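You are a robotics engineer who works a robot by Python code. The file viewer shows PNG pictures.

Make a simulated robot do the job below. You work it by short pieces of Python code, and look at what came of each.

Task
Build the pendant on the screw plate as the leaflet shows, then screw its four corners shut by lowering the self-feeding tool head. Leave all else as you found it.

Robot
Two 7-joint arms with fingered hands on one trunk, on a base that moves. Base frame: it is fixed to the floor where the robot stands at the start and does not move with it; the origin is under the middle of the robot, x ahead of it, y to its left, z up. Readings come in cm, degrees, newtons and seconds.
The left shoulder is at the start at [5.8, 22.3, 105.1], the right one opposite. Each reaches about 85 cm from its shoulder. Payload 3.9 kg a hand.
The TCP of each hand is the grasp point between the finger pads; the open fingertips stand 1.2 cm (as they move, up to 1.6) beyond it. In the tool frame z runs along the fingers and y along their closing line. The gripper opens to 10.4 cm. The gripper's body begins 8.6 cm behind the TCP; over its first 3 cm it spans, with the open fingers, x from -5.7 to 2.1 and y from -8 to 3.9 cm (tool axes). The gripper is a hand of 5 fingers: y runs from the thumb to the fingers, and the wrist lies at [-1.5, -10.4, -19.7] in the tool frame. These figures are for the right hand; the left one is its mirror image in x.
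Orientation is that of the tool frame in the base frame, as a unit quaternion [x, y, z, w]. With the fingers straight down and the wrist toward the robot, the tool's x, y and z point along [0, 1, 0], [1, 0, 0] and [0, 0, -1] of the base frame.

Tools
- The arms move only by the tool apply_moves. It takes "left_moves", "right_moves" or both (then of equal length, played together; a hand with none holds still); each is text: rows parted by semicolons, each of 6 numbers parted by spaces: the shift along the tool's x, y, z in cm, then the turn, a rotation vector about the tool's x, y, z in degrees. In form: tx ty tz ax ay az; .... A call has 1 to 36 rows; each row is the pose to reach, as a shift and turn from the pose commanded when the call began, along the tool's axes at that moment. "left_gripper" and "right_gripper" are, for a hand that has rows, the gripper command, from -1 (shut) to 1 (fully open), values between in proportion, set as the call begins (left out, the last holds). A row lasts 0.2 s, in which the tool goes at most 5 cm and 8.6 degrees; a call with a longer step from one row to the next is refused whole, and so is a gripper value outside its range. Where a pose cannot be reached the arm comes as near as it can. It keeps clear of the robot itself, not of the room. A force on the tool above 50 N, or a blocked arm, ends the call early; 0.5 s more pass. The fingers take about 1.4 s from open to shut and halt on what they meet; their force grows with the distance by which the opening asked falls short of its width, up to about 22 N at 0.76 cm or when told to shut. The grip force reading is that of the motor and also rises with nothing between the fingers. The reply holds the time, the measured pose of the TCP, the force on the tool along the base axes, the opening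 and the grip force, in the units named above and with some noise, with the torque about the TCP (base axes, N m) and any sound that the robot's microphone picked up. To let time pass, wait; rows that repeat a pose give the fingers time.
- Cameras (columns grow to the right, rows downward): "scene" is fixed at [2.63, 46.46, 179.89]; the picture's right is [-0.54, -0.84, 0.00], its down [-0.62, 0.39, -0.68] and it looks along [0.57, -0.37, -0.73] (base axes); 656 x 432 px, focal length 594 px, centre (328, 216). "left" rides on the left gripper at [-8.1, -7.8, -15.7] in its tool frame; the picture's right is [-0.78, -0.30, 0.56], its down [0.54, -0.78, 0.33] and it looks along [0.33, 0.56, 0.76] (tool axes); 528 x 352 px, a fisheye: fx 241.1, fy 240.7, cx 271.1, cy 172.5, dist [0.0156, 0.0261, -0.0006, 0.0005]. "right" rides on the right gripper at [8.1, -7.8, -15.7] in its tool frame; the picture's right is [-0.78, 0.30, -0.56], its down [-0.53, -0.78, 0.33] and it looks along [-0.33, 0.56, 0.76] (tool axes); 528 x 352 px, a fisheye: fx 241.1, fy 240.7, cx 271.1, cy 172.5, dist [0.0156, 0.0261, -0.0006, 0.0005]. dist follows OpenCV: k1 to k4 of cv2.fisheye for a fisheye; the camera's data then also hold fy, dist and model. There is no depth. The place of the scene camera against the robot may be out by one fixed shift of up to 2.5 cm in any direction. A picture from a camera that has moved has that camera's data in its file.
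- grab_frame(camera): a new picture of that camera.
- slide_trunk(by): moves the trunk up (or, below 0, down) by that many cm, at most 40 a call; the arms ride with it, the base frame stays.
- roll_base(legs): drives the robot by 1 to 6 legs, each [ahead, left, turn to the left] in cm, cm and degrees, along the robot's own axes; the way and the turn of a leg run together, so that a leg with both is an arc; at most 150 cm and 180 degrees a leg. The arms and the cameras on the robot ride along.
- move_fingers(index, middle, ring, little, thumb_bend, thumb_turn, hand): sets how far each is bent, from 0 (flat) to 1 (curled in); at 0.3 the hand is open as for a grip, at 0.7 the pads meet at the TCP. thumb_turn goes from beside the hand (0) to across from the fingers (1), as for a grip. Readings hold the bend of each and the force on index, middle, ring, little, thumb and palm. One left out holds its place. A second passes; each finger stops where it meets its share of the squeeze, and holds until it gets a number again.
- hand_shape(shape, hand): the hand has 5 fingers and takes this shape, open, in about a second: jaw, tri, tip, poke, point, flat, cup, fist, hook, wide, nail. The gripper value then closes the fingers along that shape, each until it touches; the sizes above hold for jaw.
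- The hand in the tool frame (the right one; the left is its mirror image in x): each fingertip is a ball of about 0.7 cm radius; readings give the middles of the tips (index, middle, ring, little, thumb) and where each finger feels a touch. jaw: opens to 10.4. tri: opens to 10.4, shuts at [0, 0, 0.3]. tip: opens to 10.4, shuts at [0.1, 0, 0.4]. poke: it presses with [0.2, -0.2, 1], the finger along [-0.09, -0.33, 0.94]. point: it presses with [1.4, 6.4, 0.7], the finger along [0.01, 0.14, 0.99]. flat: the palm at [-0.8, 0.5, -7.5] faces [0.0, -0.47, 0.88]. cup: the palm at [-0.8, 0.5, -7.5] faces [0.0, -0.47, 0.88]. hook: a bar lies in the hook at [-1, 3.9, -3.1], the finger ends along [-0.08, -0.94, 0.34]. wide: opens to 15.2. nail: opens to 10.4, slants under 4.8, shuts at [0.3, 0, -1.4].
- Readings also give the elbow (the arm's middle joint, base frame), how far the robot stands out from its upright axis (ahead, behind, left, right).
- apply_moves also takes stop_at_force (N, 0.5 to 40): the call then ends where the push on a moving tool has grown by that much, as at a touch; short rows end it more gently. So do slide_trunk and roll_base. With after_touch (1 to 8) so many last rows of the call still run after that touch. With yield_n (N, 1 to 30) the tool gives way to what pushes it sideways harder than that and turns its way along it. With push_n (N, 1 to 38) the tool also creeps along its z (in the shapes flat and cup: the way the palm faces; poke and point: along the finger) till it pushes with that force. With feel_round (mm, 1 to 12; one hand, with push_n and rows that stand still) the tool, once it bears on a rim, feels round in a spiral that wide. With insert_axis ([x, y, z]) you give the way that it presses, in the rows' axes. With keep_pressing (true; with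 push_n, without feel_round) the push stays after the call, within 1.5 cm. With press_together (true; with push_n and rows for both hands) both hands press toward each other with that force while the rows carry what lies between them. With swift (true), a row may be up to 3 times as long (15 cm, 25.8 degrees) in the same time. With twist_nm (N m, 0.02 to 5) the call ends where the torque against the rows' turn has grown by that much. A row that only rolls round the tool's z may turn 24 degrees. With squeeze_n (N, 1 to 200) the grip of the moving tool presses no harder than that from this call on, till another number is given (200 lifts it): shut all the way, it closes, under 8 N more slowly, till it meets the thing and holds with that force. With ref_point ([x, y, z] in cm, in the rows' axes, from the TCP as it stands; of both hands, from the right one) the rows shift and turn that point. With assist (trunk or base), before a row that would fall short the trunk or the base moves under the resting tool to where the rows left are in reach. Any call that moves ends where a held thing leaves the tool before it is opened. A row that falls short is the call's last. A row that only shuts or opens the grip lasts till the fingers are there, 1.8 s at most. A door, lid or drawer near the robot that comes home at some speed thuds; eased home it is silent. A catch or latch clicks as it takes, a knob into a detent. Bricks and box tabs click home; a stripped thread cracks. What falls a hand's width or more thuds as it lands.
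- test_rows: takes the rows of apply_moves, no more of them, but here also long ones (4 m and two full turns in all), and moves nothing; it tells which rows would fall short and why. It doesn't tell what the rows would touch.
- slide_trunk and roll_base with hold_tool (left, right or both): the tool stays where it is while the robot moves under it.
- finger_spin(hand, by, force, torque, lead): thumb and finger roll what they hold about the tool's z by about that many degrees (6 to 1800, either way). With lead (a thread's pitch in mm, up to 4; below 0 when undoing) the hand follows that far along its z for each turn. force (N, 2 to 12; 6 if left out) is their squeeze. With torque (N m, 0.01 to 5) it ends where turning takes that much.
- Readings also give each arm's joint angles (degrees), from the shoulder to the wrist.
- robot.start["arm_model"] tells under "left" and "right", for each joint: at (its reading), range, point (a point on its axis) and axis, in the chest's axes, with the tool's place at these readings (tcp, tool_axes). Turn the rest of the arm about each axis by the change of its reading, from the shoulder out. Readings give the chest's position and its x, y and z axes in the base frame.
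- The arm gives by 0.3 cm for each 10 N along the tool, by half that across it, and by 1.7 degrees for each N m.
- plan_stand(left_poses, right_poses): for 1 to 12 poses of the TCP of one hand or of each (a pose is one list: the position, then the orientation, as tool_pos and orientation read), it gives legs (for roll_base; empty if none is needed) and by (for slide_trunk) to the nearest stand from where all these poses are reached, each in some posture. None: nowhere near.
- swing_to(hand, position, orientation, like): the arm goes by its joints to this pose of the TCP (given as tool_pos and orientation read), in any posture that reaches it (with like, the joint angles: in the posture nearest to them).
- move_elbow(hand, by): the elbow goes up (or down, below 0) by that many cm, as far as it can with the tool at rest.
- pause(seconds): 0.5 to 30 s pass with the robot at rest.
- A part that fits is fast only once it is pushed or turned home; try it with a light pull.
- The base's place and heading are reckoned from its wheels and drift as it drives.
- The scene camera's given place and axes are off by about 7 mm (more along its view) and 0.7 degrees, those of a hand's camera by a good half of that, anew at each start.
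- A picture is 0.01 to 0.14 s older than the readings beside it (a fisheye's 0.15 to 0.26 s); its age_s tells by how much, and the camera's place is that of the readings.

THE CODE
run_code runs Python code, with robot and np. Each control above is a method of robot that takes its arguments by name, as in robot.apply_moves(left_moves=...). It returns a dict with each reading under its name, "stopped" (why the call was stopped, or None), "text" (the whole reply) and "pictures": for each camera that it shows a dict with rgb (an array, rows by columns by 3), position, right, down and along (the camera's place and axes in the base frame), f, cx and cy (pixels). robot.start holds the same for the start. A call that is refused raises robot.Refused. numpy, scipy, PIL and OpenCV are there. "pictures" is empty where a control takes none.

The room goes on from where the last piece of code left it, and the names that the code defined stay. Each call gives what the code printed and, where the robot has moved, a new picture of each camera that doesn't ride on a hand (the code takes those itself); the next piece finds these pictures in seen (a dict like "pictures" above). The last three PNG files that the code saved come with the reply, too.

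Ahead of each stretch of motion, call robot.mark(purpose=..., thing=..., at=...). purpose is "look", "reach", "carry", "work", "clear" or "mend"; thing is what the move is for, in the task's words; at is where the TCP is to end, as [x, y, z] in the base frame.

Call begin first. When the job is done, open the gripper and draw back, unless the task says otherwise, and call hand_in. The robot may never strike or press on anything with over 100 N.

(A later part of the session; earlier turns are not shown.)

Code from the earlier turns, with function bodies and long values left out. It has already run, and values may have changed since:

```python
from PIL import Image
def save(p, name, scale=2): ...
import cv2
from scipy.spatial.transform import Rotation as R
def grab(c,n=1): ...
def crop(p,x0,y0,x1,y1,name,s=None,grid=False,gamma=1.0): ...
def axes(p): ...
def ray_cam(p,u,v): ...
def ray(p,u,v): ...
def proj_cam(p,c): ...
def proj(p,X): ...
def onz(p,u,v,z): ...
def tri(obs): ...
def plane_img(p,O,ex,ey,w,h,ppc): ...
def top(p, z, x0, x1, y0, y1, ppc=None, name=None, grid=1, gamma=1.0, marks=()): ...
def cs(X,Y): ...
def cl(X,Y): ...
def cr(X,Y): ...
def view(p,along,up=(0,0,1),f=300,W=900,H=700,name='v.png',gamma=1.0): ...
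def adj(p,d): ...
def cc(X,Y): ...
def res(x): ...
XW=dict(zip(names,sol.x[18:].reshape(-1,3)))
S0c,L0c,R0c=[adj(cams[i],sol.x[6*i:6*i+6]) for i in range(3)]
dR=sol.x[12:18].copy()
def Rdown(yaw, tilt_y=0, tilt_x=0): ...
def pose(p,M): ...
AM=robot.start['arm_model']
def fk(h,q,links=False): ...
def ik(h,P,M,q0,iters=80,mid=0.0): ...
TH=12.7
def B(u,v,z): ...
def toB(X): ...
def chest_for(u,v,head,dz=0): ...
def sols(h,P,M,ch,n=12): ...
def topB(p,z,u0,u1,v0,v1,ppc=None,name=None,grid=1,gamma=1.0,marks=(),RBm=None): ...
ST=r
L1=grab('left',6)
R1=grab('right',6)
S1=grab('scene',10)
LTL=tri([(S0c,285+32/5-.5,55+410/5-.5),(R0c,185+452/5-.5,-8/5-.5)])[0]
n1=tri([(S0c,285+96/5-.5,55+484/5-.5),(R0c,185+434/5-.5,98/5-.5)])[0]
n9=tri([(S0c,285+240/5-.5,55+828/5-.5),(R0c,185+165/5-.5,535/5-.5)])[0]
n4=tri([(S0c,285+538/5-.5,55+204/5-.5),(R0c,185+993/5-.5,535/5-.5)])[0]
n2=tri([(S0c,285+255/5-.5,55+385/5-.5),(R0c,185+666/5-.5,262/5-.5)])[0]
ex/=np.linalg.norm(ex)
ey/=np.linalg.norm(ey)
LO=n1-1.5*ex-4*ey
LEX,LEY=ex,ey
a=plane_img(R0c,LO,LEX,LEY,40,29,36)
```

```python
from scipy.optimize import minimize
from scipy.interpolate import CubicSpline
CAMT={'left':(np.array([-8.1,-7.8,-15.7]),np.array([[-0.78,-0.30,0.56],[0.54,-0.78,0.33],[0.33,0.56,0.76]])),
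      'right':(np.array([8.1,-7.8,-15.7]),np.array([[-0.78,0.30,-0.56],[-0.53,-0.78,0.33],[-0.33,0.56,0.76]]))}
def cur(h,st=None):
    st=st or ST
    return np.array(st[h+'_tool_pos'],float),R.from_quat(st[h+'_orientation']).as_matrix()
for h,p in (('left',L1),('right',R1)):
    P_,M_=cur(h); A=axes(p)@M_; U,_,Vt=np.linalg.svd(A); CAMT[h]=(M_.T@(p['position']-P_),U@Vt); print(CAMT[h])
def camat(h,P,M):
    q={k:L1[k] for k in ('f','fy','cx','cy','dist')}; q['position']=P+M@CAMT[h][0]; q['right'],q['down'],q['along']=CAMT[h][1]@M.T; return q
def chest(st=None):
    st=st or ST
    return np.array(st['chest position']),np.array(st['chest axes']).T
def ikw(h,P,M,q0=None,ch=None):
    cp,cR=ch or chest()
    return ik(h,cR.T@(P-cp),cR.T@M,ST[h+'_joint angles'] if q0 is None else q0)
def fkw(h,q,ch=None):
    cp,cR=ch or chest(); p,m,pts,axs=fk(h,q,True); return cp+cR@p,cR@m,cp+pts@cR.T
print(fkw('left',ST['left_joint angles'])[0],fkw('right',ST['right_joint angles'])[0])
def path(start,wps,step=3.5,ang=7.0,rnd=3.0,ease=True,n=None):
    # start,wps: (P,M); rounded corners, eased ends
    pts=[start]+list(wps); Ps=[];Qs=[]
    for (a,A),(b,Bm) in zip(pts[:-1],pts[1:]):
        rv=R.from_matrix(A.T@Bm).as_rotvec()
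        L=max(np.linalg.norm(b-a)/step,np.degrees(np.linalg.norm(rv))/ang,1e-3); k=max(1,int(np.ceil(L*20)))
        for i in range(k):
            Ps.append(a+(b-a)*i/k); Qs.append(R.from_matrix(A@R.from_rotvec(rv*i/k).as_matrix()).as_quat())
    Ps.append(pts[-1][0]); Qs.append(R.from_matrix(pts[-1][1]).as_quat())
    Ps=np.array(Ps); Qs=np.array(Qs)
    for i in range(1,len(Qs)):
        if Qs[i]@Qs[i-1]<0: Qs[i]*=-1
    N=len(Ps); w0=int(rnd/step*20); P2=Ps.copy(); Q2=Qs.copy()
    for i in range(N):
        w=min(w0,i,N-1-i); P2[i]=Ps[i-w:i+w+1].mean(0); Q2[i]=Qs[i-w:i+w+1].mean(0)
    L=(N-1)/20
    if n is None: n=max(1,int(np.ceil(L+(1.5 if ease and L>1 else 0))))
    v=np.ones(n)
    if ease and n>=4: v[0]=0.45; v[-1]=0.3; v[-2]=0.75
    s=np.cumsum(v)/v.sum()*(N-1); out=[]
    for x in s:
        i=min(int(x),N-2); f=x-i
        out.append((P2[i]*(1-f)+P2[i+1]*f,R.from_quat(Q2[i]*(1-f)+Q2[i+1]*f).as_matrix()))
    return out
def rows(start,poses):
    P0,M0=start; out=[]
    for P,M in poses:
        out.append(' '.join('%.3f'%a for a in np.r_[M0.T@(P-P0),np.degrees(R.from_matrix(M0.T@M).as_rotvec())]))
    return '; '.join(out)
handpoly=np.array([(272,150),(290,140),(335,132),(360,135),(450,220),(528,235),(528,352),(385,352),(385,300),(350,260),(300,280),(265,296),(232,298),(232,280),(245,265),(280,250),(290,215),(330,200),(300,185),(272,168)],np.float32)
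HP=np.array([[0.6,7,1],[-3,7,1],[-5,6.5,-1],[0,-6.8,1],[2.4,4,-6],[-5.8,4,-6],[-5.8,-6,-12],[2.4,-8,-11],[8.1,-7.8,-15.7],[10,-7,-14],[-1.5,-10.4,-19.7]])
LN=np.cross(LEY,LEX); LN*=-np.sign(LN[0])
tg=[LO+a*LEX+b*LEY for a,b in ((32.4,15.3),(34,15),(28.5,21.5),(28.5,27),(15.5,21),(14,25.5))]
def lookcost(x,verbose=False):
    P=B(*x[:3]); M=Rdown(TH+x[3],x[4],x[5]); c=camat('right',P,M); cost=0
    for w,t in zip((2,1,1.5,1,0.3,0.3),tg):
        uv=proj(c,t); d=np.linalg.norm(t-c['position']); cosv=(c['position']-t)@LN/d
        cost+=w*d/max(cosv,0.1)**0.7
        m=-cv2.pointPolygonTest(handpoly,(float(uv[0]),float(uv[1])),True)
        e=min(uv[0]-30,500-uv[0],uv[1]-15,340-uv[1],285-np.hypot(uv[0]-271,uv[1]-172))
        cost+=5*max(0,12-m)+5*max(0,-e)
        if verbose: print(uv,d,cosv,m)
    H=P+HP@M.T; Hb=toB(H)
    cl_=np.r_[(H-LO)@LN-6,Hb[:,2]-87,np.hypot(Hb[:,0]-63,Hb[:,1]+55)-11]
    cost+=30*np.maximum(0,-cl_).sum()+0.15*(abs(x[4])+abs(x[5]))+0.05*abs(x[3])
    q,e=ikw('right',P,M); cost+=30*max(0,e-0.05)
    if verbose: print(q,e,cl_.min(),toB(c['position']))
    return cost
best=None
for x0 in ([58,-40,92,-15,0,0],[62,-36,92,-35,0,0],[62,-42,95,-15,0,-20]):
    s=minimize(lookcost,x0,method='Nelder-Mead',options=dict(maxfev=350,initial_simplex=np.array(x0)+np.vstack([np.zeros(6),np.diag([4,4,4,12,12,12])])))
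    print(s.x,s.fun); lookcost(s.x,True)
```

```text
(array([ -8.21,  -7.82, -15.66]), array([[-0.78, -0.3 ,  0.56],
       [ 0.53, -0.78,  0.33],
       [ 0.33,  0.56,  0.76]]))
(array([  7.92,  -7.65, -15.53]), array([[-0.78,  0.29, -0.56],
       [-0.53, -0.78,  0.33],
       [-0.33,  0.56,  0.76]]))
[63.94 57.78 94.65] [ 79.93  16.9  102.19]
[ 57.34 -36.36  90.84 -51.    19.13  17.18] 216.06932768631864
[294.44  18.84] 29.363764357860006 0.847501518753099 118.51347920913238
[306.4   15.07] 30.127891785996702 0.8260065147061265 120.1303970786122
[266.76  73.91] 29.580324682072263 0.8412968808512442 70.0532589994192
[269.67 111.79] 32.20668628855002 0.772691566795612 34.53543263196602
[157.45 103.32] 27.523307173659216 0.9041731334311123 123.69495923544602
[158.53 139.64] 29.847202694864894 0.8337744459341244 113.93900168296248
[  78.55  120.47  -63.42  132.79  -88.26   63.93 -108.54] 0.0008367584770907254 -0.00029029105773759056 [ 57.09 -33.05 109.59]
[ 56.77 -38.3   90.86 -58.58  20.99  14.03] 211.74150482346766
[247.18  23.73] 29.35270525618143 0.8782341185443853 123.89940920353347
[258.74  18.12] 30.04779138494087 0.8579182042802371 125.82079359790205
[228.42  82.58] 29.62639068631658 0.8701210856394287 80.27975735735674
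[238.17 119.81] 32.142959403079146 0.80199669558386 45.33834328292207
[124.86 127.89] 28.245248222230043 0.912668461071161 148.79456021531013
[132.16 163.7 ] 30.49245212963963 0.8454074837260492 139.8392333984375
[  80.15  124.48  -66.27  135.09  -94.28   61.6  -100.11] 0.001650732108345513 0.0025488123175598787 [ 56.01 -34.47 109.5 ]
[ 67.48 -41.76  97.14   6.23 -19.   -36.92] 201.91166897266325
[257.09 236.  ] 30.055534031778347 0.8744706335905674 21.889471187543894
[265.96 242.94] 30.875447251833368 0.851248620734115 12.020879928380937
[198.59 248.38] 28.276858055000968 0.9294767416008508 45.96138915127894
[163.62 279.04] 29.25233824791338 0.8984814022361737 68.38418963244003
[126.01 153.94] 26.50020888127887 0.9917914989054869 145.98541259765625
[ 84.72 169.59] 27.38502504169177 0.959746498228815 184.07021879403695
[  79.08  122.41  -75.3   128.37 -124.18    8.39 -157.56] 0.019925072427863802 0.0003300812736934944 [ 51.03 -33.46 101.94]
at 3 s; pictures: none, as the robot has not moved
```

```python
def lookcost(x,verbose=False):
    P=B(*x[:3]); M=Rdown(TH+x[3],x[4],x[5]); c=camat('right',P,M); cost=0
    for w,t in zip((2,1,1.5,1,0.3,0.3),tg):
        uv=proj(c,t); d=np.linalg.norm(t-c['position']); cosv=(c['position']-t)@LN/d
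        cost+=w*d/max(cosv,0.1)**0.7
        m=-cv2.pointPolygonTest(handpoly,(float(uv[0]),float(uv[1])),True)
        e=min(uv[0]-25,500-uv[0],uv[1]-15,340-uv[1],265-np.hypot(uv[0]-271,uv[1]-172))
        cost+=w*(2*max(0,12-m)+2*max(0,-e))
        if verbose: print(uv,round(d,1),round(cosv,2),round(m))
    H=P+HP@M.T; Hb=toB(H)
    cl_=np.r_[(H-LO)@LN-4.5,Hb[:,2]-87,np.hypot(Hb[:,0]-64,Hb[:,1]+56)-10]
    cost+=30*np.maximum(0,-cl_).sum()+0.05*(abs(x[4])+abs(x[5]))+0.03*abs(x[3])
    q,e=ikw('right',P,M,q0=QL[0]); cost+=30*max(0,e-0.05)
    if e<0.05: QL[0]=q
    if verbose: print(q,e,cl_.min(),toB(c['position']),toB(fkw('right',q)[2][3]))
    return cost
for x0 in ([69,-45,95,0,0,-60],[69,-45,95,-10,-20,-50],[70,-42,97,-20,0,-60],[68,-44,93,-20,20,-50]):
    QL=[np.array(ST['right_joint angles'])]
    s=minimize(lookcost,x0,method='Nelder-Mead',options=dict(maxfev=900,initial_simplex=np.array(x0)+np.vstack([np.zeros(6),np.diag([3,3,3,12,12,12])])))
    print(s.x,s.fun); lookcost(s.x,True)
```

```text
[ 70.46 -44.22  96.63  -0.56 -22.47 -51.57] 167.81147635926075
[235.32 243.31] 25.7 0.84 24
[245.42 251.36] 26.6 0.81 12
[167.89 260.39] 23.1 0.93 67
[125.52 302.2 ] 23.6 0.91 107
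[ 79.73 138.  ] 22.1 0.98 193
[ 25.   155.12] 22.7 0.95 242
[ 123.13  120.9  -111.29  123.72 -136.78    8.95 -166.23] 0.004559356569022155 -2.27790734363964e-06 [ 53.63 -35.33  96.98] [ 18.34 -44.05  98.21]
[ 70.47 -43.95  96.56  -1.8  -26.05 -53.1 ] 168.41112390971998
[232.89 244.57] 25.6 0.82 24
[242.32 253.09] 26.5 0.79 12
[165.36 258.79] 22.7 0.92 70
[120.21 299.75] 23.0 0.91 112
[ 82.86 128.77] 21.5 0.98 190
[ 25.   142.44] 21.9 0.96 247
[ 129.01  122.52 -115.65  125.02 -140.38   10.64 -168.94] 0.0072389095734270185 -3.1514844067714876e-09 [ 53.74 -34.89  95.96] [ 18.42 -43.58  96.3 ]
[ 70.55 -44.27  94.81  -5.35 -25.66 -62.43] 166.1916300112458
[240.84 240.41] 24.9 0.75 24
[250.  249.3] 25.8 0.72 12
[175.9  256.23] 20.9 0.89 61
[129.19 304.25] 20.3 0.91 103
[ 89.36 114.94] 19.9 0.93 186
[ 25.   125.53] 19.6 0.95 248
[ 140.82  129.01 -128.6   122.06 -150.73    1.05 -168.53] 0.006084829266503874 1.845368924335844e-08 [ 54.01 -35.37  91.74] [ 18.25 -41.42  91.23]
[ 70.28 -44.11  96.58   1.1  -22.   -49.81] 169.15710995879647
[238.09 242.52] 26.0 0.85 23
[248.18 250.57] 26.8 0.82 12
[171.01 258.67] 23.5 0.94 65
[129.13 299.02] 24.1 0.92 103
[ 85.15 139.27] 22.6 0.98 187
[ 32.44 156.03] 23.3 0.95 235
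[ 115.36  119.62 -105.9   123.33 -136.37    7.   -163.25] 0.0024579943358897503 -0.002462214450556388 [ 53.31 -35.53  97.48] [ 18.18 -44.42 100.48]
at 3 s; pictures: none, as the robot has not moved
```

```python
robot.mark(purpose='reach',thing='pin',at=[float(a) for a in B(69.4,14,90)])
ST=robot.hand_shape(shape='tip',hand='left')
print(ST['text'])
def ikpath(h,poses,q0=None,ch=None,show=True):
    q=np.array(ST[h+'_joint angles'] if q0 is None else q0); out=[]
    for P,M in poses:
        q,e=ikw(h,P,M,q,ch); out.append((q.copy(),e))
    if show:
        for (q,e),(P,M) in list(zip(out,poses))[::max(1,len(poses)//6)]+[(out[-1],poses[-1])]: print(np.round(toB(P),1),np.round(q).astype(int),round(e,2),'elbow',np.round(toB(fkw(h,q,ch)[2][3])))
    return out
LOOK=(B(67.5,-41,97),Rdown(TH+3,-19,-38))
QL=[np.array(ST['right_joint angles'])]; lookcost([67.5,-41,97,3,-19,-38],True)
pr=path(cur('right'),[(B(68,-8,103),Rdown(TH,-5,-10)),LOOK])
pl=path(cur('left'),[(B(68.5,15,91),Rdown(TH-45))],n=len(pr))
ikpath('right',pr); ikpath('left',pl)
print('clear',min((((P+HP@M.T)-LO)@LN)[toB(P+HP@M.T)[:,1]<-12].min() if (toB(P+HP@M.T)[:,1]<-12).any() else 99 for P,M in pr))
print(robot.test_rows(left_moves=rows(cur('left'),pl),right_moves=rows(cur('right'),pr))['text'])
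```

```text
time: 4.0
left_tool_pos: [64.13, 58.14, 94.55]
left_orientation: [0.627, 0.779, -0.001, 0.0]
left_contact_force: [-0.3, -0.7, -0.7]
left_ft_torque: [-0.02, 0.03, -0.03]
left_grip_width: 9.77
left_grasp_force: 0.0
left_shape: tip
left_bend: [0.31, 0.9, 0.92, 0.92, 0.3, 0.97]
left_finger forces: [0.0, 0.1, 0.0, 0.0, 0.0, 0.1]
left_fingertips: [[0.05, 5.8, 0.2], [0.9, -0.31, -4.4], [2.43, -0.87, -4.96], [3.69, -0.88, -5.64], [0.04, -5.92, 0.22]]
left_joint angles: [52.7, 48.5, -3.2, 116.7, 53.3, -110.7, 23.3]
left_elbow: [35.8, 63.44, 90.54]
right_tool_pos: [80.25, 17.12, 102.25]
right_orientation: [0.626, 0.779, -0.002, 0.0]
right_contact_force: [-0.3, 0.0, 0.1]
right_ft_torque: [0.0, 0.02, -0.01]
right_grip_width: 10.36
right_grasp_force: 0.0
right_shape: jaw
right_bend: [0.3, 0.3, 0.3, 0.3, 0.3, 0.97]
right_finger forces: [0.0, 0.0, 0.1, 0.0, 0.0, 0.0]
right_fingertips: [[0.48, 5.82, 0.34], [-1.17, 5.89, 0.42], [-2.78, 5.98, -0.01], [-4.23, 5.64, -1.85], [0.01, -5.92, 0.22]]
right_joint angles: [104.4, 26.1, -64.9, 97.9, -117.7, 102.2, -117.7]
right_elbow: [66.73, -13.55, 108.6]
trunk travel left (down, up): [-17.5, 21.6]
robot x, y, heading: [23.97, 12.88, 12.1]
stands out: [63.1, 42.3, 54.7, 42.4]
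chest position: [26.28, 13.5, 105.56]
chest axes: [[0.9629, 0.2109, -0.1686], [-0.2142, 0.9768, -0.0011], [0.1644, 0.0371, 0.9857]]
[258.67 236.98] 30.4 0.85 20
[267.34 243.36] 31.3 0.82 11
[201.7  251.73] 28.4 0.91 41
[167.85 283.49] 29.3 0.88 64
[125.72 159.88] 25.8 1.0 146
[ 83.65 177.28] 26.6 0.97 180
[  87.86  121.35  -80.72  131.7  -136.96   15.47 -146.61] 0.001223770598416961 1.4226326354020982 [ 51.41 -31.89 101.53] [ 17.05 -43.97 108.39]
[ 80.7  -1.6 102.3] [ 104   27  -65  101 -118  103 -117] 0.0 elbow [ 62. -29. 108.]
[ 74.6  -4.7 102.6] [ 105   35  -62  118 -116  109 -110] 0.0 elbow [ 60. -33. 108.]
[ 69.   -8.  102.9] [ 108   43  -61  133 -111  111 -104] 0.0 elbow [ 57. -36. 109.]
[ 67.9 -14.1 101.9] [ 104   58  -58  142 -114  105 -112] 0.0 elbow [ 51. -42. 107.]
[ 67.8 -20.8 100.7] [  95   76  -53  142 -116   89 -128] 1.57 elbow [ 42. -47. 105.]
[ 67.7 -27.5  99.5] [  85   99  -53  142 -119   60 -138] 1.54 elbow [ 29. -48. 107.]
[ 67.6 -34.1  98.2] [  84  115  -67  141 -133   35 -138] 0.0 elbow [ 20. -45. 109.]
[ 67.5 -40.   97.2] [  85  121  -78  133 -140   17 -142] 0.0 elbow [ 17. -44. 109.]
[ 67.5 -41.   97. ] [  85  122  -79  132 -140   15 -142] 0.0 elbow [ 17. -44. 109.]
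[75.1 41.8 94.4] [  53   48   -4  117   54 -111   23] 0.01 elbow [49. 54. 90.]
[74.2 38.  94. ] [  53   45   -6  121   56 -111   23] 0.0 elbow [50. 53. 90.]
[73.2 34.1 93.5] [  54   42   -8  124   57 -112   23] 0.0 elbow [51. 51. 89.]
[72.3 30.3 93. ] [  55   39  -12  126   58 -112   24] 0.0 elbow [52. 50. 88.]
[71.4 26.5 92.5] [  56   35  -16  128   58 -112   24] 0.0 elbow [54. 48. 88.]
[70.4 22.7 92. ] [  57   31  -20  129   58 -112   23] 0.0 elbow [55. 46. 87.]
[69.5 18.9 91.5] [  59   27  -24  129   58 -111   23] 0.0 elbow [56. 44. 87.]
[68.6 15.6 91.1] [  60   24  -28  129   58 -110   22] 0.0 elbow [57. 42. 87.]
[68.5 15.  91. ] [  60   23  -29  129   57 -110   22] 0.01 elbow [57. 41. 87.]
clear 5.881570623390631
right hand would fall short: row 8, 9, 10, 11, 12, 13, 14, 15, 16 (row 8: joint 4 at its end (1 is at the shoulder); short by 1.2 cm and 1.0 degrees; another posture of the arm reaches the last pose; with assist the robot looks for a place from which the rows are in reach)
left fingertips at the last pose, as now bent (base frame): [[68.4, 26.4, 90.9], [63.6, 30.5, 95.8], [64.2, 32.0, 96.6], [64.7, 33.0, 97.3], [58.4, 32.7, 90.9]]
right fingertips at the last pose, as now bent (base frame): [[78.8, -22.4, 99.9], [79.4, -23.9, 100.4], [79.6, -25.5, 101.3], [78.5, -26.8, 103.1], [70.7, -27.7, 93.3]]
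at 5 s; pictures: scene
```

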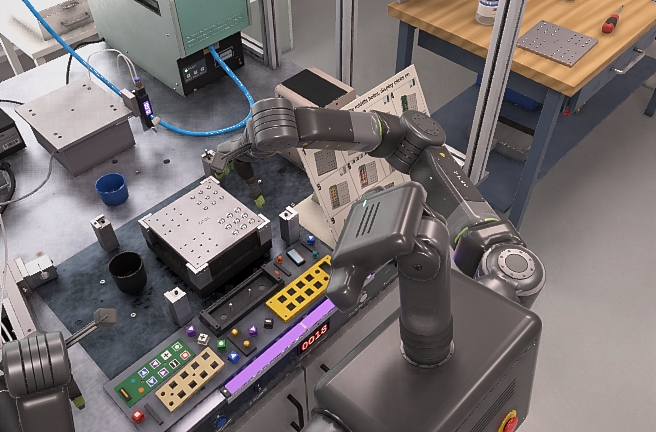

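```python
def ik3(h,P,M,j3,q0,ch=None):
    cp,cR=ch or chest(); P=cR.T@(P-cp); M=cR.T@M; q=np.array(q0,float); q[2]=j3; idx=[0,1,3,4,5,6]
    for it in range(60):
        p,m,pts,axs=fk(h,q,True); e=np.r_[P-p,20*R.from_matrix(M@m.T).as_rotvec()]
        if np.linalg.norm(e)<0.02: break
        J=np.vstack([np.cross(axs,p-pts).T,20*axs.T])[:,idx]
        dq=np.degrees(J.T@np.linalg.solve(J@J.T+2*np.eye(6),e)); dq*=min(1,15/np.abs(dq).max()); q[idx]+=dq
    rg=np.array(AM[h]['range'])
    return q,np.linalg.norm(e),min((q-rg[:,0]).min(),(rg[:,1]-q).min())
for nm,P,M in [('start',*cur('left')),('pin2',B(65.8,14,82.7),Rdown(TH-45)),('pin2 0',B(65.8,14,82.7),Rdown(TH)),('housing',B(74.7,7.8,82),Rdown(TH)),('guide',B(68,25.5,82),Rdown(TH)),('far',B(96.6,7.7,91),Rdown(TH-45)),('far0',B(96.6,7.7,91),Rdown(TH)),('mid-90',B(91.7,7.7,90),Rdown(TH-90))]:
    print(nm); q=np.array(ST['left_joint angles'])
    for j3 in (-10,-30,-50,-70,-90):
        q,e,m=ik3('left',P,M,j3,q); print('   ',np.round(q).astype(int),'err %.2f margin %d'%(e,m),np.round(toB(fkw('left',q)[2][3])))
pr=path(cur('right'),[(B(72,-10,106),Rdown(TH)),(B(70,-34,105),Rdown(TH,-8,-12)),LOOK],rnd=6)
ikpath('right',pr)
print('clear',min((((P+HP@M.T)-LO)@LN)[toB(P+HP@M.T)[:,1]<-12].min() if (toB(P+HP@M.T)[:,1]<-12).any() else 99 for P,M in pr))
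print(robot.test_rows(right_moves=rows(cur('right'),pr))['text'])
```

```text
start
    [  54   56  -10  116   59 -103   28] err 0.00 margin 11 [47. 57. 93.]
    [ 65  70 -30 116  69 -89  35] err 0.00 margin 25 [44. 60. 99.]
    [ 81  75 -50 116  73 -82  37] err 0.00 margin 27 [ 42.  61. 103.]
    [ 98  78 -70 116  75 -77  38] err 0.00 margin 27 [ 41.  61. 105.]
    [116  78 -90 116  77 -74  39] err 0.00 margin 27 [ 41.  61. 107.]
pin2
    [  30  -12  -10  135   14 -124  -22] err 0.01 margin -9 [45. 22. 76.]
    [  42   21  -30  135   43 -106   15] err 0.01 margin 9 [50. 40. 80.]
    [ 58  38 -50 135  53 -88  31] err 0.00 margin 9 [53. 49. 88.]
    [ 76  46 -70 135  56 -74  41] err 0.00 margin 9 [55. 52. 96.]
    [ 94  48 -90 135  58 -63  48] err 0.00 margin 9 [ 56.  53. 103.]
pin2 0
    [  4 -71 -10 136 -55 -80 -41] err 0.88 margin -48 [33. -2. 94.]
    [-22 -80 -30 137 -58 -67 -45] err 0.01 margin -57 [ 31.  -3. 100.]
    [-45 -84 -50 137 -58 -63 -48] err 0.00 margin -60 [ 31.  -3. 103.]
    [-66 -85 -70 137 -58 -61 -50] err 0.00 margin -62 [ 32.  -3. 104.]
    [-87 -85 -90 137 -58 -59 -51] err 0.00 margin -62 [ 32.  -3. 105.]
housing
    [ 24 -47 -10 114 -48 -91 -11] err 0.00 margin -24 [40.  5. 84.]
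    [  38  -14  -30  114  -17 -112   22] err 0.00 margin 2 [49. 21. 78.]
    [  56    8  -50  114   13 -114   55] err 0.00 margin 1 [57. 32. 83.]
    [  75   18  -70  114   34 -104   77] err 0.01 margin 10 [62. 38. 92.]
    [ 94  22 -90 114  47 -92  92] err 0.00 margin 23 [ 64.  40. 102.]
guide
    [  29    8  -10  140    5 -121   15] err 0.02 margin -6 [45. 34. 75.]
    [  40   38  -30  140   30 -110   51] err 0.00 margin 4 [48. 49. 83.]
    [ 57  52 -50 140  39 -99  67] err 0.00 margin 4 [49. 54. 91.]
    [ 74  58 -70 140  44 -91  76] err 0.00 margin 4 [50. 56. 97.]
    [ 92  59 -90 140  46 -84  84] err 0.00 margin 4 [ 51.  57. 103.]
far
    [ 83 -10 -10  46  25 -86 -25] err 0.00 margin 13 [64. 24. 98.]
    [ 86  -2 -30  46  44 -81 -18] err 0.00 margin 20 [65. 27. 99.]
    [ 91   4 -50  46  62 -74 -12] err 0.00 margin 27 [ 65.  30. 101.]
    [ 98   8 -70  46  81 -66 -10] err 0.00 margin 30 [ 65.  32. 105.]
    [105   9 -90  46  99 -58 -10] err 0.00 margin 32 [ 65.  33. 108.]
far0
    [ 78 -18 -10  55 -10 -90  18] err 0.01 margin 5 [62. 19. 95.]
    [ 81  -8 -30  55  10 -89  29] err 0.00 margin 14 [64. 24. 97.]
    [ 88   0 -50  55  30 -86  40] err 0.00 margin 22 [ 65.  28. 100.]
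    [ 96   4 -70  55  48 -79  48] err 0.00 margin 27 [ 65.  30. 104.]
    [106   6 -90  55  66 -70  54] err 0.00 margin 29 [ 65.  31. 108.]
mid-90
    [ 90  -8 -10  29  45 -98 -68] err 0.01 margin 14 [ 65.  24. 102.]
    [ 92  -3 -30  29  66 -93 -65] err 0.00 margin 19 [ 65.  26. 102.]
    [ 95   0 -50  29  86 -88 -64] err 0.00 margin 23 [ 65.  28. 104.]
    [ 99   3 -70  29 106 -83 -64] err 0.00 margin 25 [ 65.  29. 105.]
    [104   4 -90  29 126 -78 -67] err 0.00 margin 26 [ 65.  29. 108.]
[ 81.   -1.9 102.7] [ 105   28  -64  100 -117  103 -118] 0.02 elbow [ 62. -29. 108.]
[ 76.1  -6.3 104.5] [ 105   36  -60  110 -110  108 -116] 0.0 elbow [ 59. -33. 109.]
[ 72.6 -11.4 105.6] [ 106   45  -55  118 -105  110 -118] 0.0 elbow [ 56. -37. 109.]
[ 71.4 -17.8 105.7] [ 103   57  -51  122 -104  107 -126] 0.0 elbow [ 51. -42. 107.]
[ 70.8 -24.5 105.4] [  99   70  -48  124 -104   99 -136] 0.01 elbow [ 45. -45. 106.]
[ 70.2 -31.1 104.9] [  94   84  -46  124 -103   87 -147] 0.01 elbow [ 37. -47. 106.]
[ 69.3 -35.9 102.7] [  88  102  -52  128 -105   62 -155] 0.01 elbow [ 27. -47. 107.]
[ 68.1 -39.3  99. ] [  88  117  -70  132 -118   31 -156] 0.01 elbow [ 19. -45. 108.]
[ 67.5 -41.   97. ] [  93  121  -84  132 -131   18 -154] 0.02 elbow [ 17. -44. 107.]
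[ 67.5 -41.   97. ] [  93  121  -84  132 -131   18 -154] 0.02 elbow [ 17. -44. 107.]
clear 2.931490676872305
every row is in reach
right fingertips at the last pose, as now bent (base frame): [[78.8, -22.4, 99.9], [79.4, -23.9, 100.4], [79.6, -25.5, 101.3], [78.5, -26.8, 103.1], [70.7, -27.7, 93.3]]
at 8 s; pictures: scene
```

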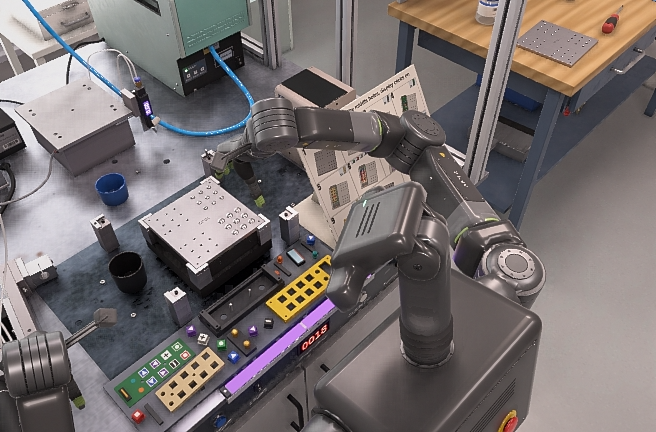

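```python
ST=robot.move_elbow(hand='left',by=12)
print(ST['left_joint angles'],toB(ST['left_elbow']),ST['stopped'])
pr=path(cur('right'),[(B(70.5,-8,107),Rdown(TH)),(B(69,-34,106),Rdown(TH,-8,-12)),LOOK],rnd=6)
pl=path(cur('left'),[(B(70.5,15,91),Rdown(TH-45))],n=len(pr))
ikpath('left',pl)
print('clear',min((((P+HP@M.T)-LO)@LN)[toB(P+HP@M.T)[:,1]<-12].min() if (toB(P+HP@M.T)[:,1]<-12).any() else 99 for P,M in pr))
t=robot.test_rows(left_moves=rows(cur('left'),pl),right_moves=rows(cur('right'),pr))['text']; print(t)
def G(w): return float(np.clip(w/5.2-1,-1,1))
def brief(st,h):
    P,M=cur(h,st); yv=toB(M[:,1]); zv=toB(M[:,2])
    print(h,'t',st['time'],'B',toB(P),'yaw %.1f'%np.degrees(np.arctan2(yv[1],yv[0])),'zax',np.round(zv,3),'F',toB(st[h+'_contact_force']),'T',toB(st[h+'_ft_torque']),'w',st[h+'_grip_width'],'gf',st[h+'_grasp_force'],'ff',st[h+'_finger forces'])
    print('   q',st[h+'_joint angles'],'elbow',toB(st[h+'_elbow']),'tips',st[h+'_fingertips'][0],st[h+'_fingertips'][4],'stopped:',st['stopped'])
if t.startswith('every'):
    robot.mark(purpose='look',thing='leaflet',at=[float(a) for a in LOOK[0]])
    ST=robot.apply_moves(left_moves=rows(cur('left'),pl),right_moves=rows(cur('right'),pr),left_gripper=G(2.2))
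    brief(ST,'left'); brief(ST,'right'); print(ST['chest position'],ST['pictures'].keys())
    L2=grab('left',8); R2=grab('right',16); ST2=ST
    crop(L2,0,0,528,352,'a.png',grid=20); crop(R2,0,0,528,352,'b.png',grid=20)
    a=plane_img(adj(R2,dR),LO,LEX,LEY,40,29,36); Image.fromarray(np.clip(a,0,255).astype(np.uint8)).save('c.png')
```

```text
[75.5, 74.3, -43.6, 116.7, 71.5, -84.2, 37.1] [ 42.56  60.58 102.17] None
[75.2 41.9 94.4] [ 75  74 -44 117  72 -84  36] 0.01 elbow [ 43.  61. 102.]
[74.3 36.8 93.8] [ 76  70 -45 121  72 -84  36] 0.0 elbow [ 45.  60. 101.]
[73.4 31.8 93.2] [ 76  64 -46 124  72 -85  35] 0.0 elbow [ 47.  58. 100.]
[72.6 26.8 92.5] [ 77  58 -48 126  72 -85  34] 0.0 elbow [50. 56. 99.]
[71.7 21.8 91.9] [ 78  51 -50 126  71 -85  33] 0.0 elbow [53. 54. 98.]
[70.8 16.8 91.2] [ 79  44 -53 125  70 -85  31] 0.0 elbow [56. 51. 97.]
[70.5 15.  91. ] [ 80  41 -54 125  70 -85  30] 0.01 elbow [57. 50. 97.]
clear 4.439292744784311
every row is in reach
left fingertips at the last pose, as now bent (base frame): [[70.4, 26.8, 90.9], [65.6, 30.9, 95.8], [66.2, 32.4, 96.6], [66.7, 33.4, 97.3], [60.4, 33.1, 90.9]]
right fingertips at the last pose, as now bent (base frame): [[78.8, -22.4, 99.9], [79.4, -24.0, 100.4], [79.6, -25.5, 101.3], [78.6, -26.8, 103.1], [70.7, -27.7, 93.3]]
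left t 17.1 B [70.51 14.74 91.18] yaw -45.0 zax [-0.    0.01 -1.  ] F [-0.5 -0.4 -0.4] T [-0.   -0.01  0.03] w 1.95 gf 0.0 ff [0.0, 0.0, 0.0, 0.0, 0.0, 0.1]
   q [80.4, 40.6, -54.7, 125.0, 69.9, -85.5, 31.2] elbow [57.57 49.56 97.47] tips [0.07, 1.76, 0.34] [0.0, -1.91, 0.3] stopped: None
right t 17.1 B [ 67.26 -40.95  96.98] yaw 17.5 zax [ 0.63 -0.22 -0.74] F [ 0.2  -0.04  0.9 ] T [0.01 0.01 0.  ] w 10.36 gf 0.1 ff [0.1, 0.0, 0.0, 0.1, 0.1, 0.0]
   q [98.1, 121.4, -86.4, 132.1, -126.4, 19.3, -159.8] elbow [ 16.92 -44.14 105.36] tips [0.48, 5.82, 0.34] [0.01, -5.92, 0.22] stopped: None
[26.21, 13.13, 105.57] dict_keys([])
at 18 s; pictures: scene, a.png, b.png, c.png
```

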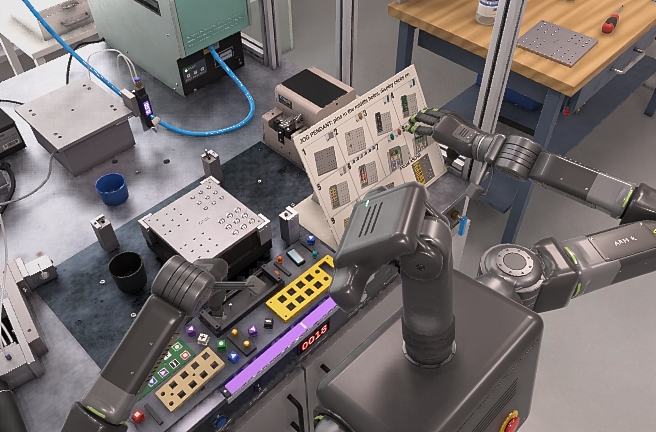

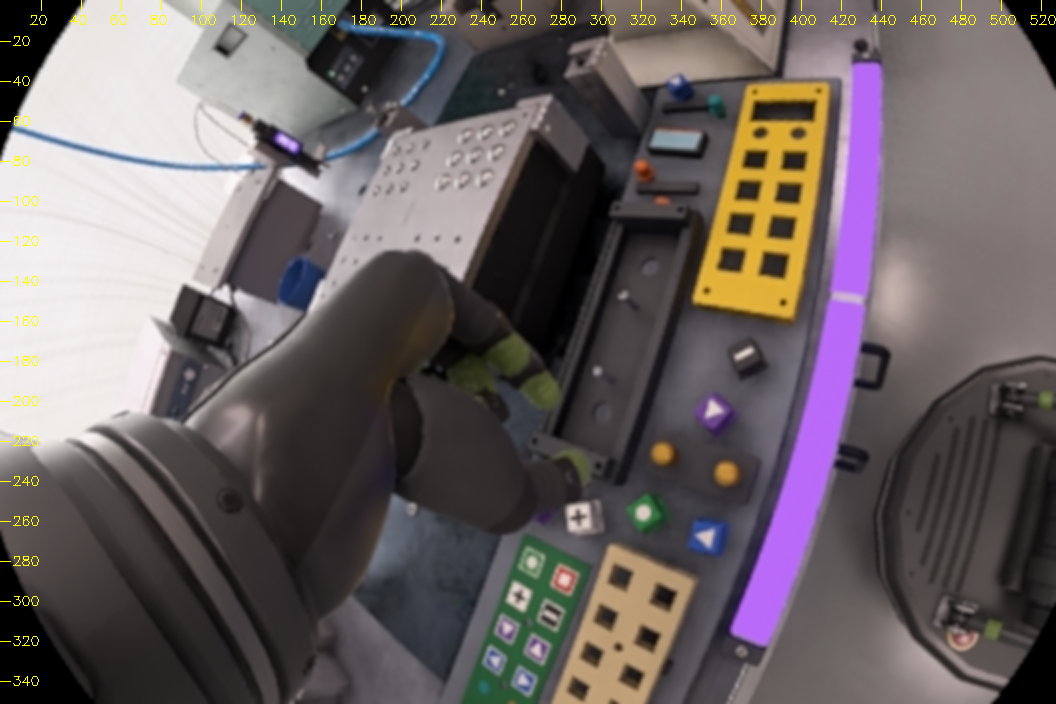

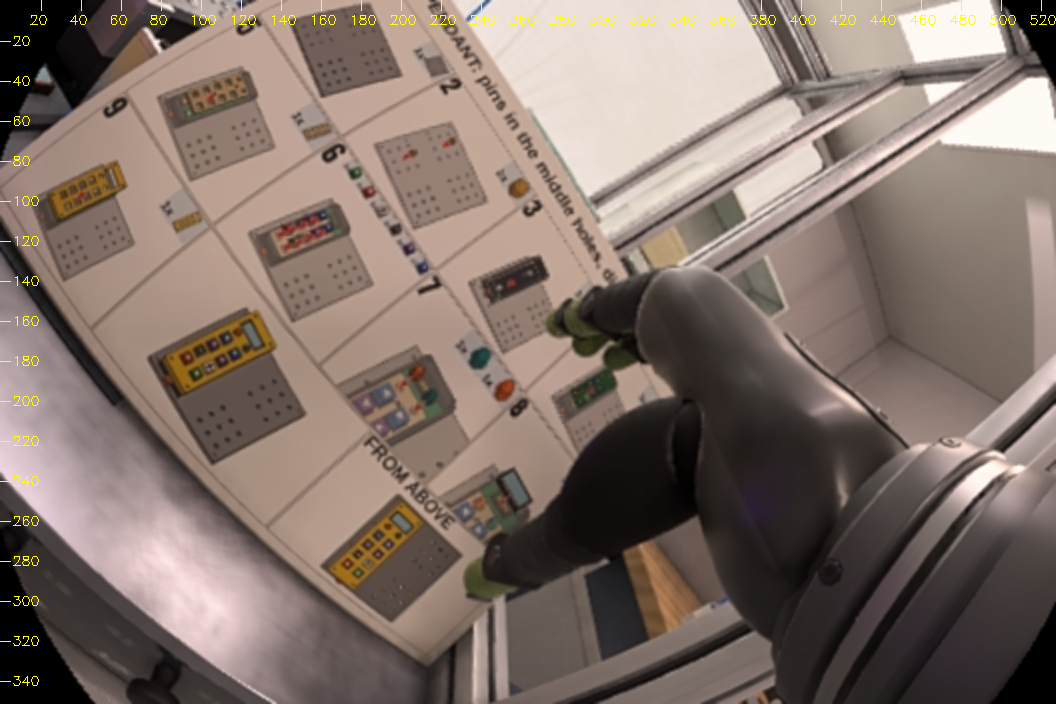

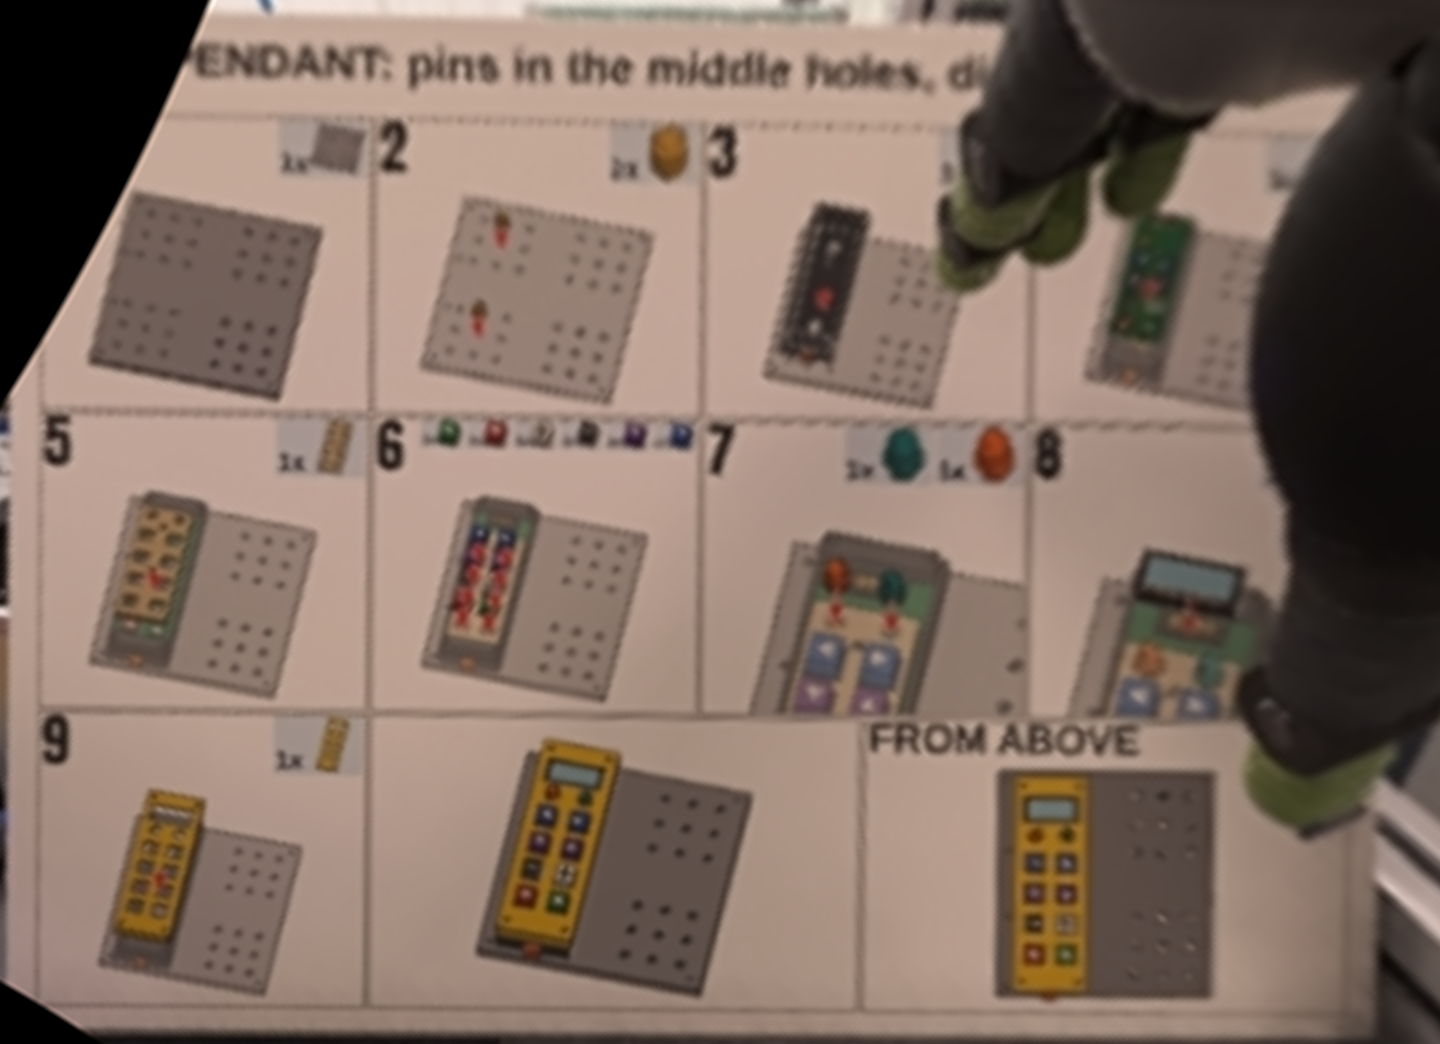

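```python
R2b=grab('right',24); R2['rgbf']=(R2['rgbf']*16+R2b['rgbf']*24)/40
def sharp(a,sig=1.0,it=15):
    a=np.maximum(a,1).astype(np.float32); e=a.copy()
    for i in range(it):
        e*=cv2.GaussianBlur(a/np.maximum(cv2.GaussianBlur(e,(0,0),sig),1e-3),(0,0),sig)
    return e
def sh(p,sig=0.9,it=15):
    q=dict(p); q['rgbf']=sharp(p['rgbf'],sig,it); return q
R2s=adj(sh(R2,0.8,20),dR)
def sv(a,name,gain=1.0): Image.fromarray(np.clip(a*gain,0,255).astype(np.uint8)).save(name)
sv(plane_img(R2s,LO+19*LEX+13*LEY,LEX,LEY,18,8,80),'a.png',1.4)
sv(plane_img(R2s,LO+12*LEX+19.5*LEY,LEX,LEY,22,9,70),'b.png',1.4)
crop(sh(L2,1.0,15),270,30,430,300,'c.png',grid=20)
```

```text
at 18 s; pictures: a.png, b.png, c.png
```

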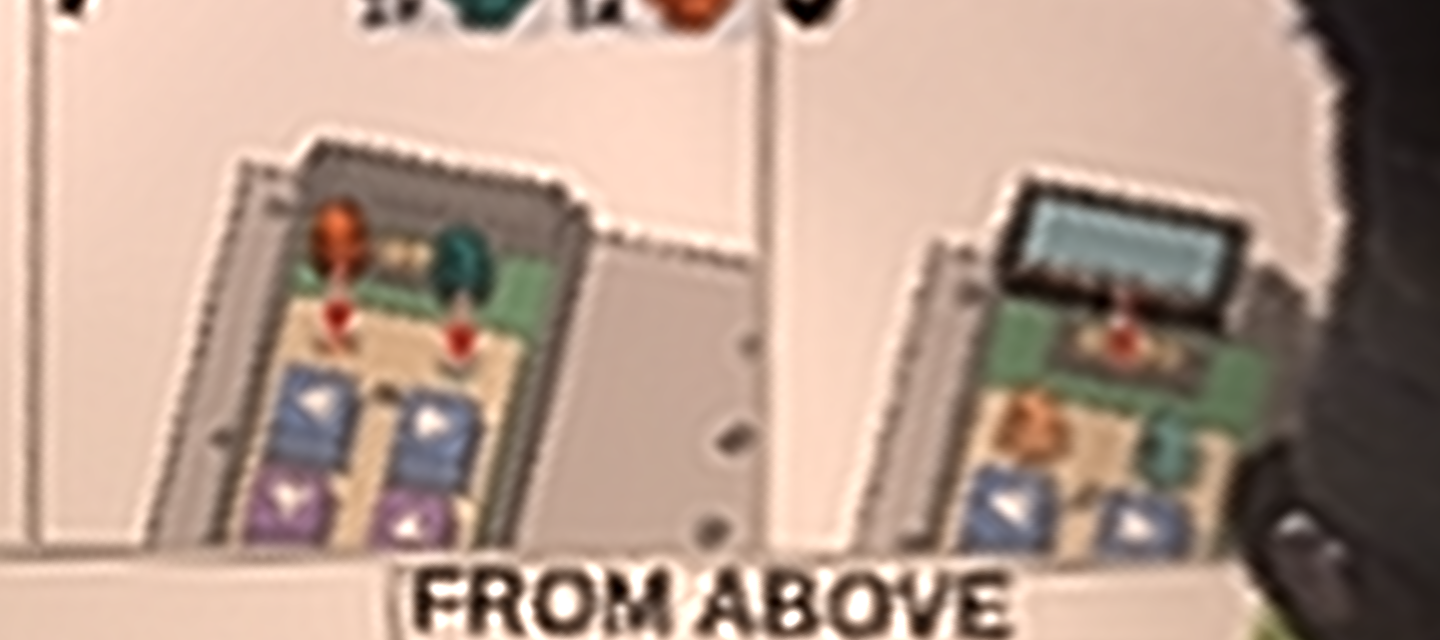

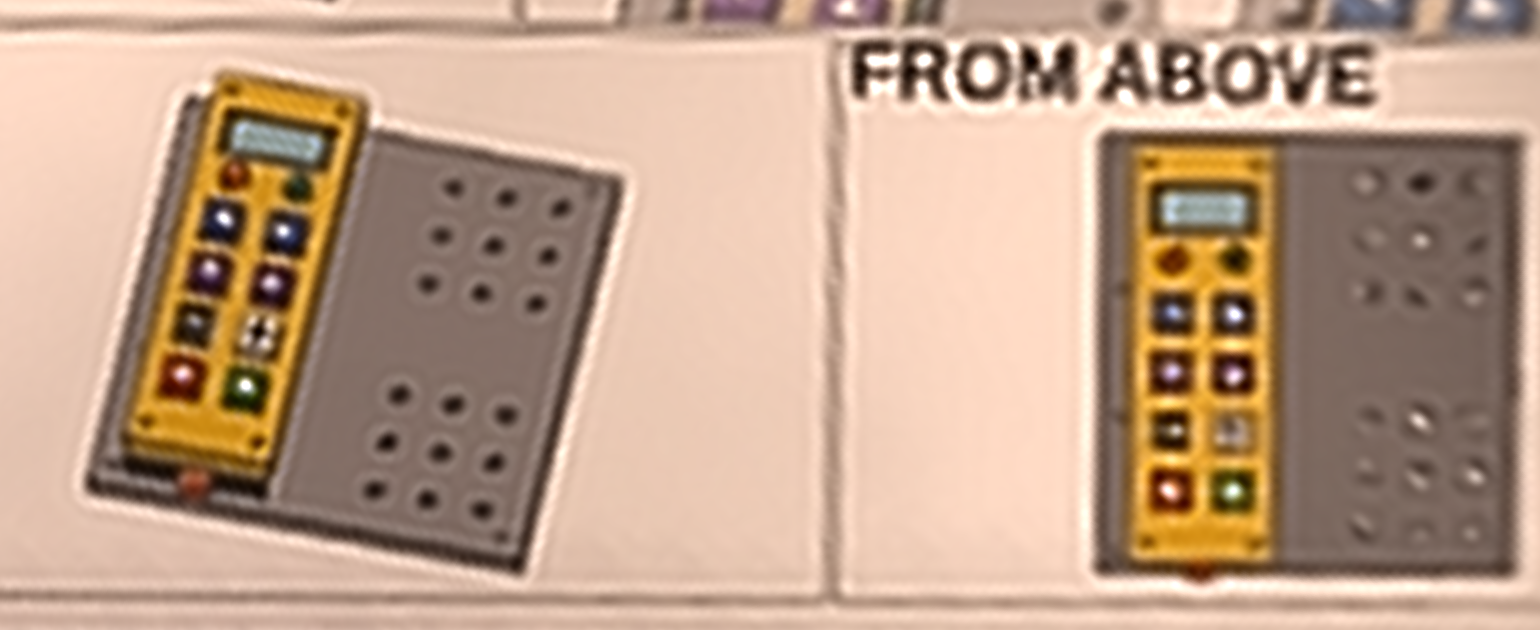

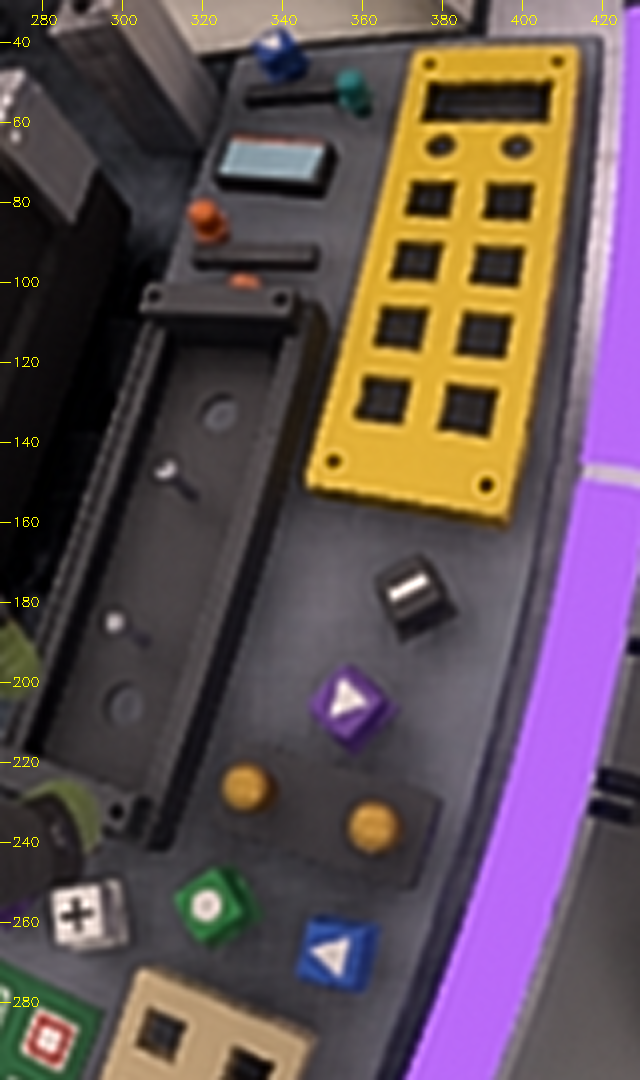

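```python
R2c=adj(R2,dR)
def chroma(a):
    a=a/np.array([1.0,0.86,0.78]); m=a.mean(2,keepdims=True); return np.clip(m*1.0+(a-m)*3.5,0,255)
a=plane_img(R2c,LO+30*LEX+14*LEY,LEX,LEY,6,5,110); b=plane_img(R2c,LO+13.5*LEX+19.8*LEY,LEX,LEY,4.4,3.666,150); c=plane_img(R2c,LO+27*LEX+21*LEY,LEX,LEY,4.4,3.666,150)
sv(np.hstack([chroma(a)[:549],chroma(b)[:549],chroma(c)[:549]]),'a.png',1.3)
for nm,im,xs in (('p8',a,(200,260,420,470)),('fin',b,(280,350,420)),('above',c,(250,330,400))):
    for x in xs:
        col=im[100:400:14,x-10:x+10].mean(1); print(nm,x,np.round(col[:,0]/col[:,1],2))
```

```text
p8 200 [1.16 1.16 1.17 1.19 1.2  1.15 1.09 1.04 1.01 1.01 1.04 1.12 1.26 1.32 1.05 0.93 0.88 0.85 0.84 0.85 0.85 0.87]
p8 260 [1.17 1.16 1.15 1.15 1.14 1.   0.94 0.92 0.91 0.92 0.95 1.03 1.15 1.3  1.32 1.12 1.07 1.1  1.15 1.18 1.16 1.08]
p8 420 [1.18 1.18 1.18 1.17 1.16 1.15 1.14 1.02 0.95 0.92 0.91 0.92 0.94 0.99 1.08 1.2  1.3  1.19 1.14 1.16 1.19 1.19]
p8 470 [1.18 1.18 1.18 1.18 1.17 1.15 1.15 1.15 1.04 0.99 0.98 0.99 1.01 1.06 1.13 1.18 1.19 1.16 1.08 0.99 0.93 0.89]
fin 280 [1.2  1.28 1.38 1.48 1.46 1.38 1.4  1.46 1.19 1.05 1.   0.99 1.04 1.2  1.46 1.73 1.9  2.1  1.91 1.5  1.37 1.38]
fin 350 [1.17 1.2  1.31 1.4  1.41 1.41 1.38 1.37 1.24 1.02 0.95 0.93 0.94 1.02 1.21 1.32 1.36 1.41 1.42 1.42 1.41 1.4 ]
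fin 420 [1.16 1.16 1.2  1.32 1.41 1.42 1.42 1.39 1.37 1.24 1.02 0.94 0.92 0.94 0.99 1.1  1.16 1.14 1.08 1.15 1.27 1.28]
above 250 [1.38 1.39 1.4  1.38 1.37 1.37 1.19 1.04 1.   0.99 1.02 1.11 1.29 1.36 1.4  1.57 1.8  1.87 1.7  1.46 1.37 1.36]
above 330 [1.39 1.4  1.4  1.39 1.37 1.31 1.11 0.99 0.94 0.93 0.96 1.05 1.23 1.34 1.36 1.38 1.4  1.41 1.41 1.42 1.41 1.39]
above 400 [1.38 1.39 1.4  1.38 1.37 1.35 1.16 1.02 0.97 0.96 0.98 1.06 1.2  1.3  1.35 1.41 1.45 1.49 1.46 1.39 1.35 1.36]
at 18 s; pictures: a.png
```

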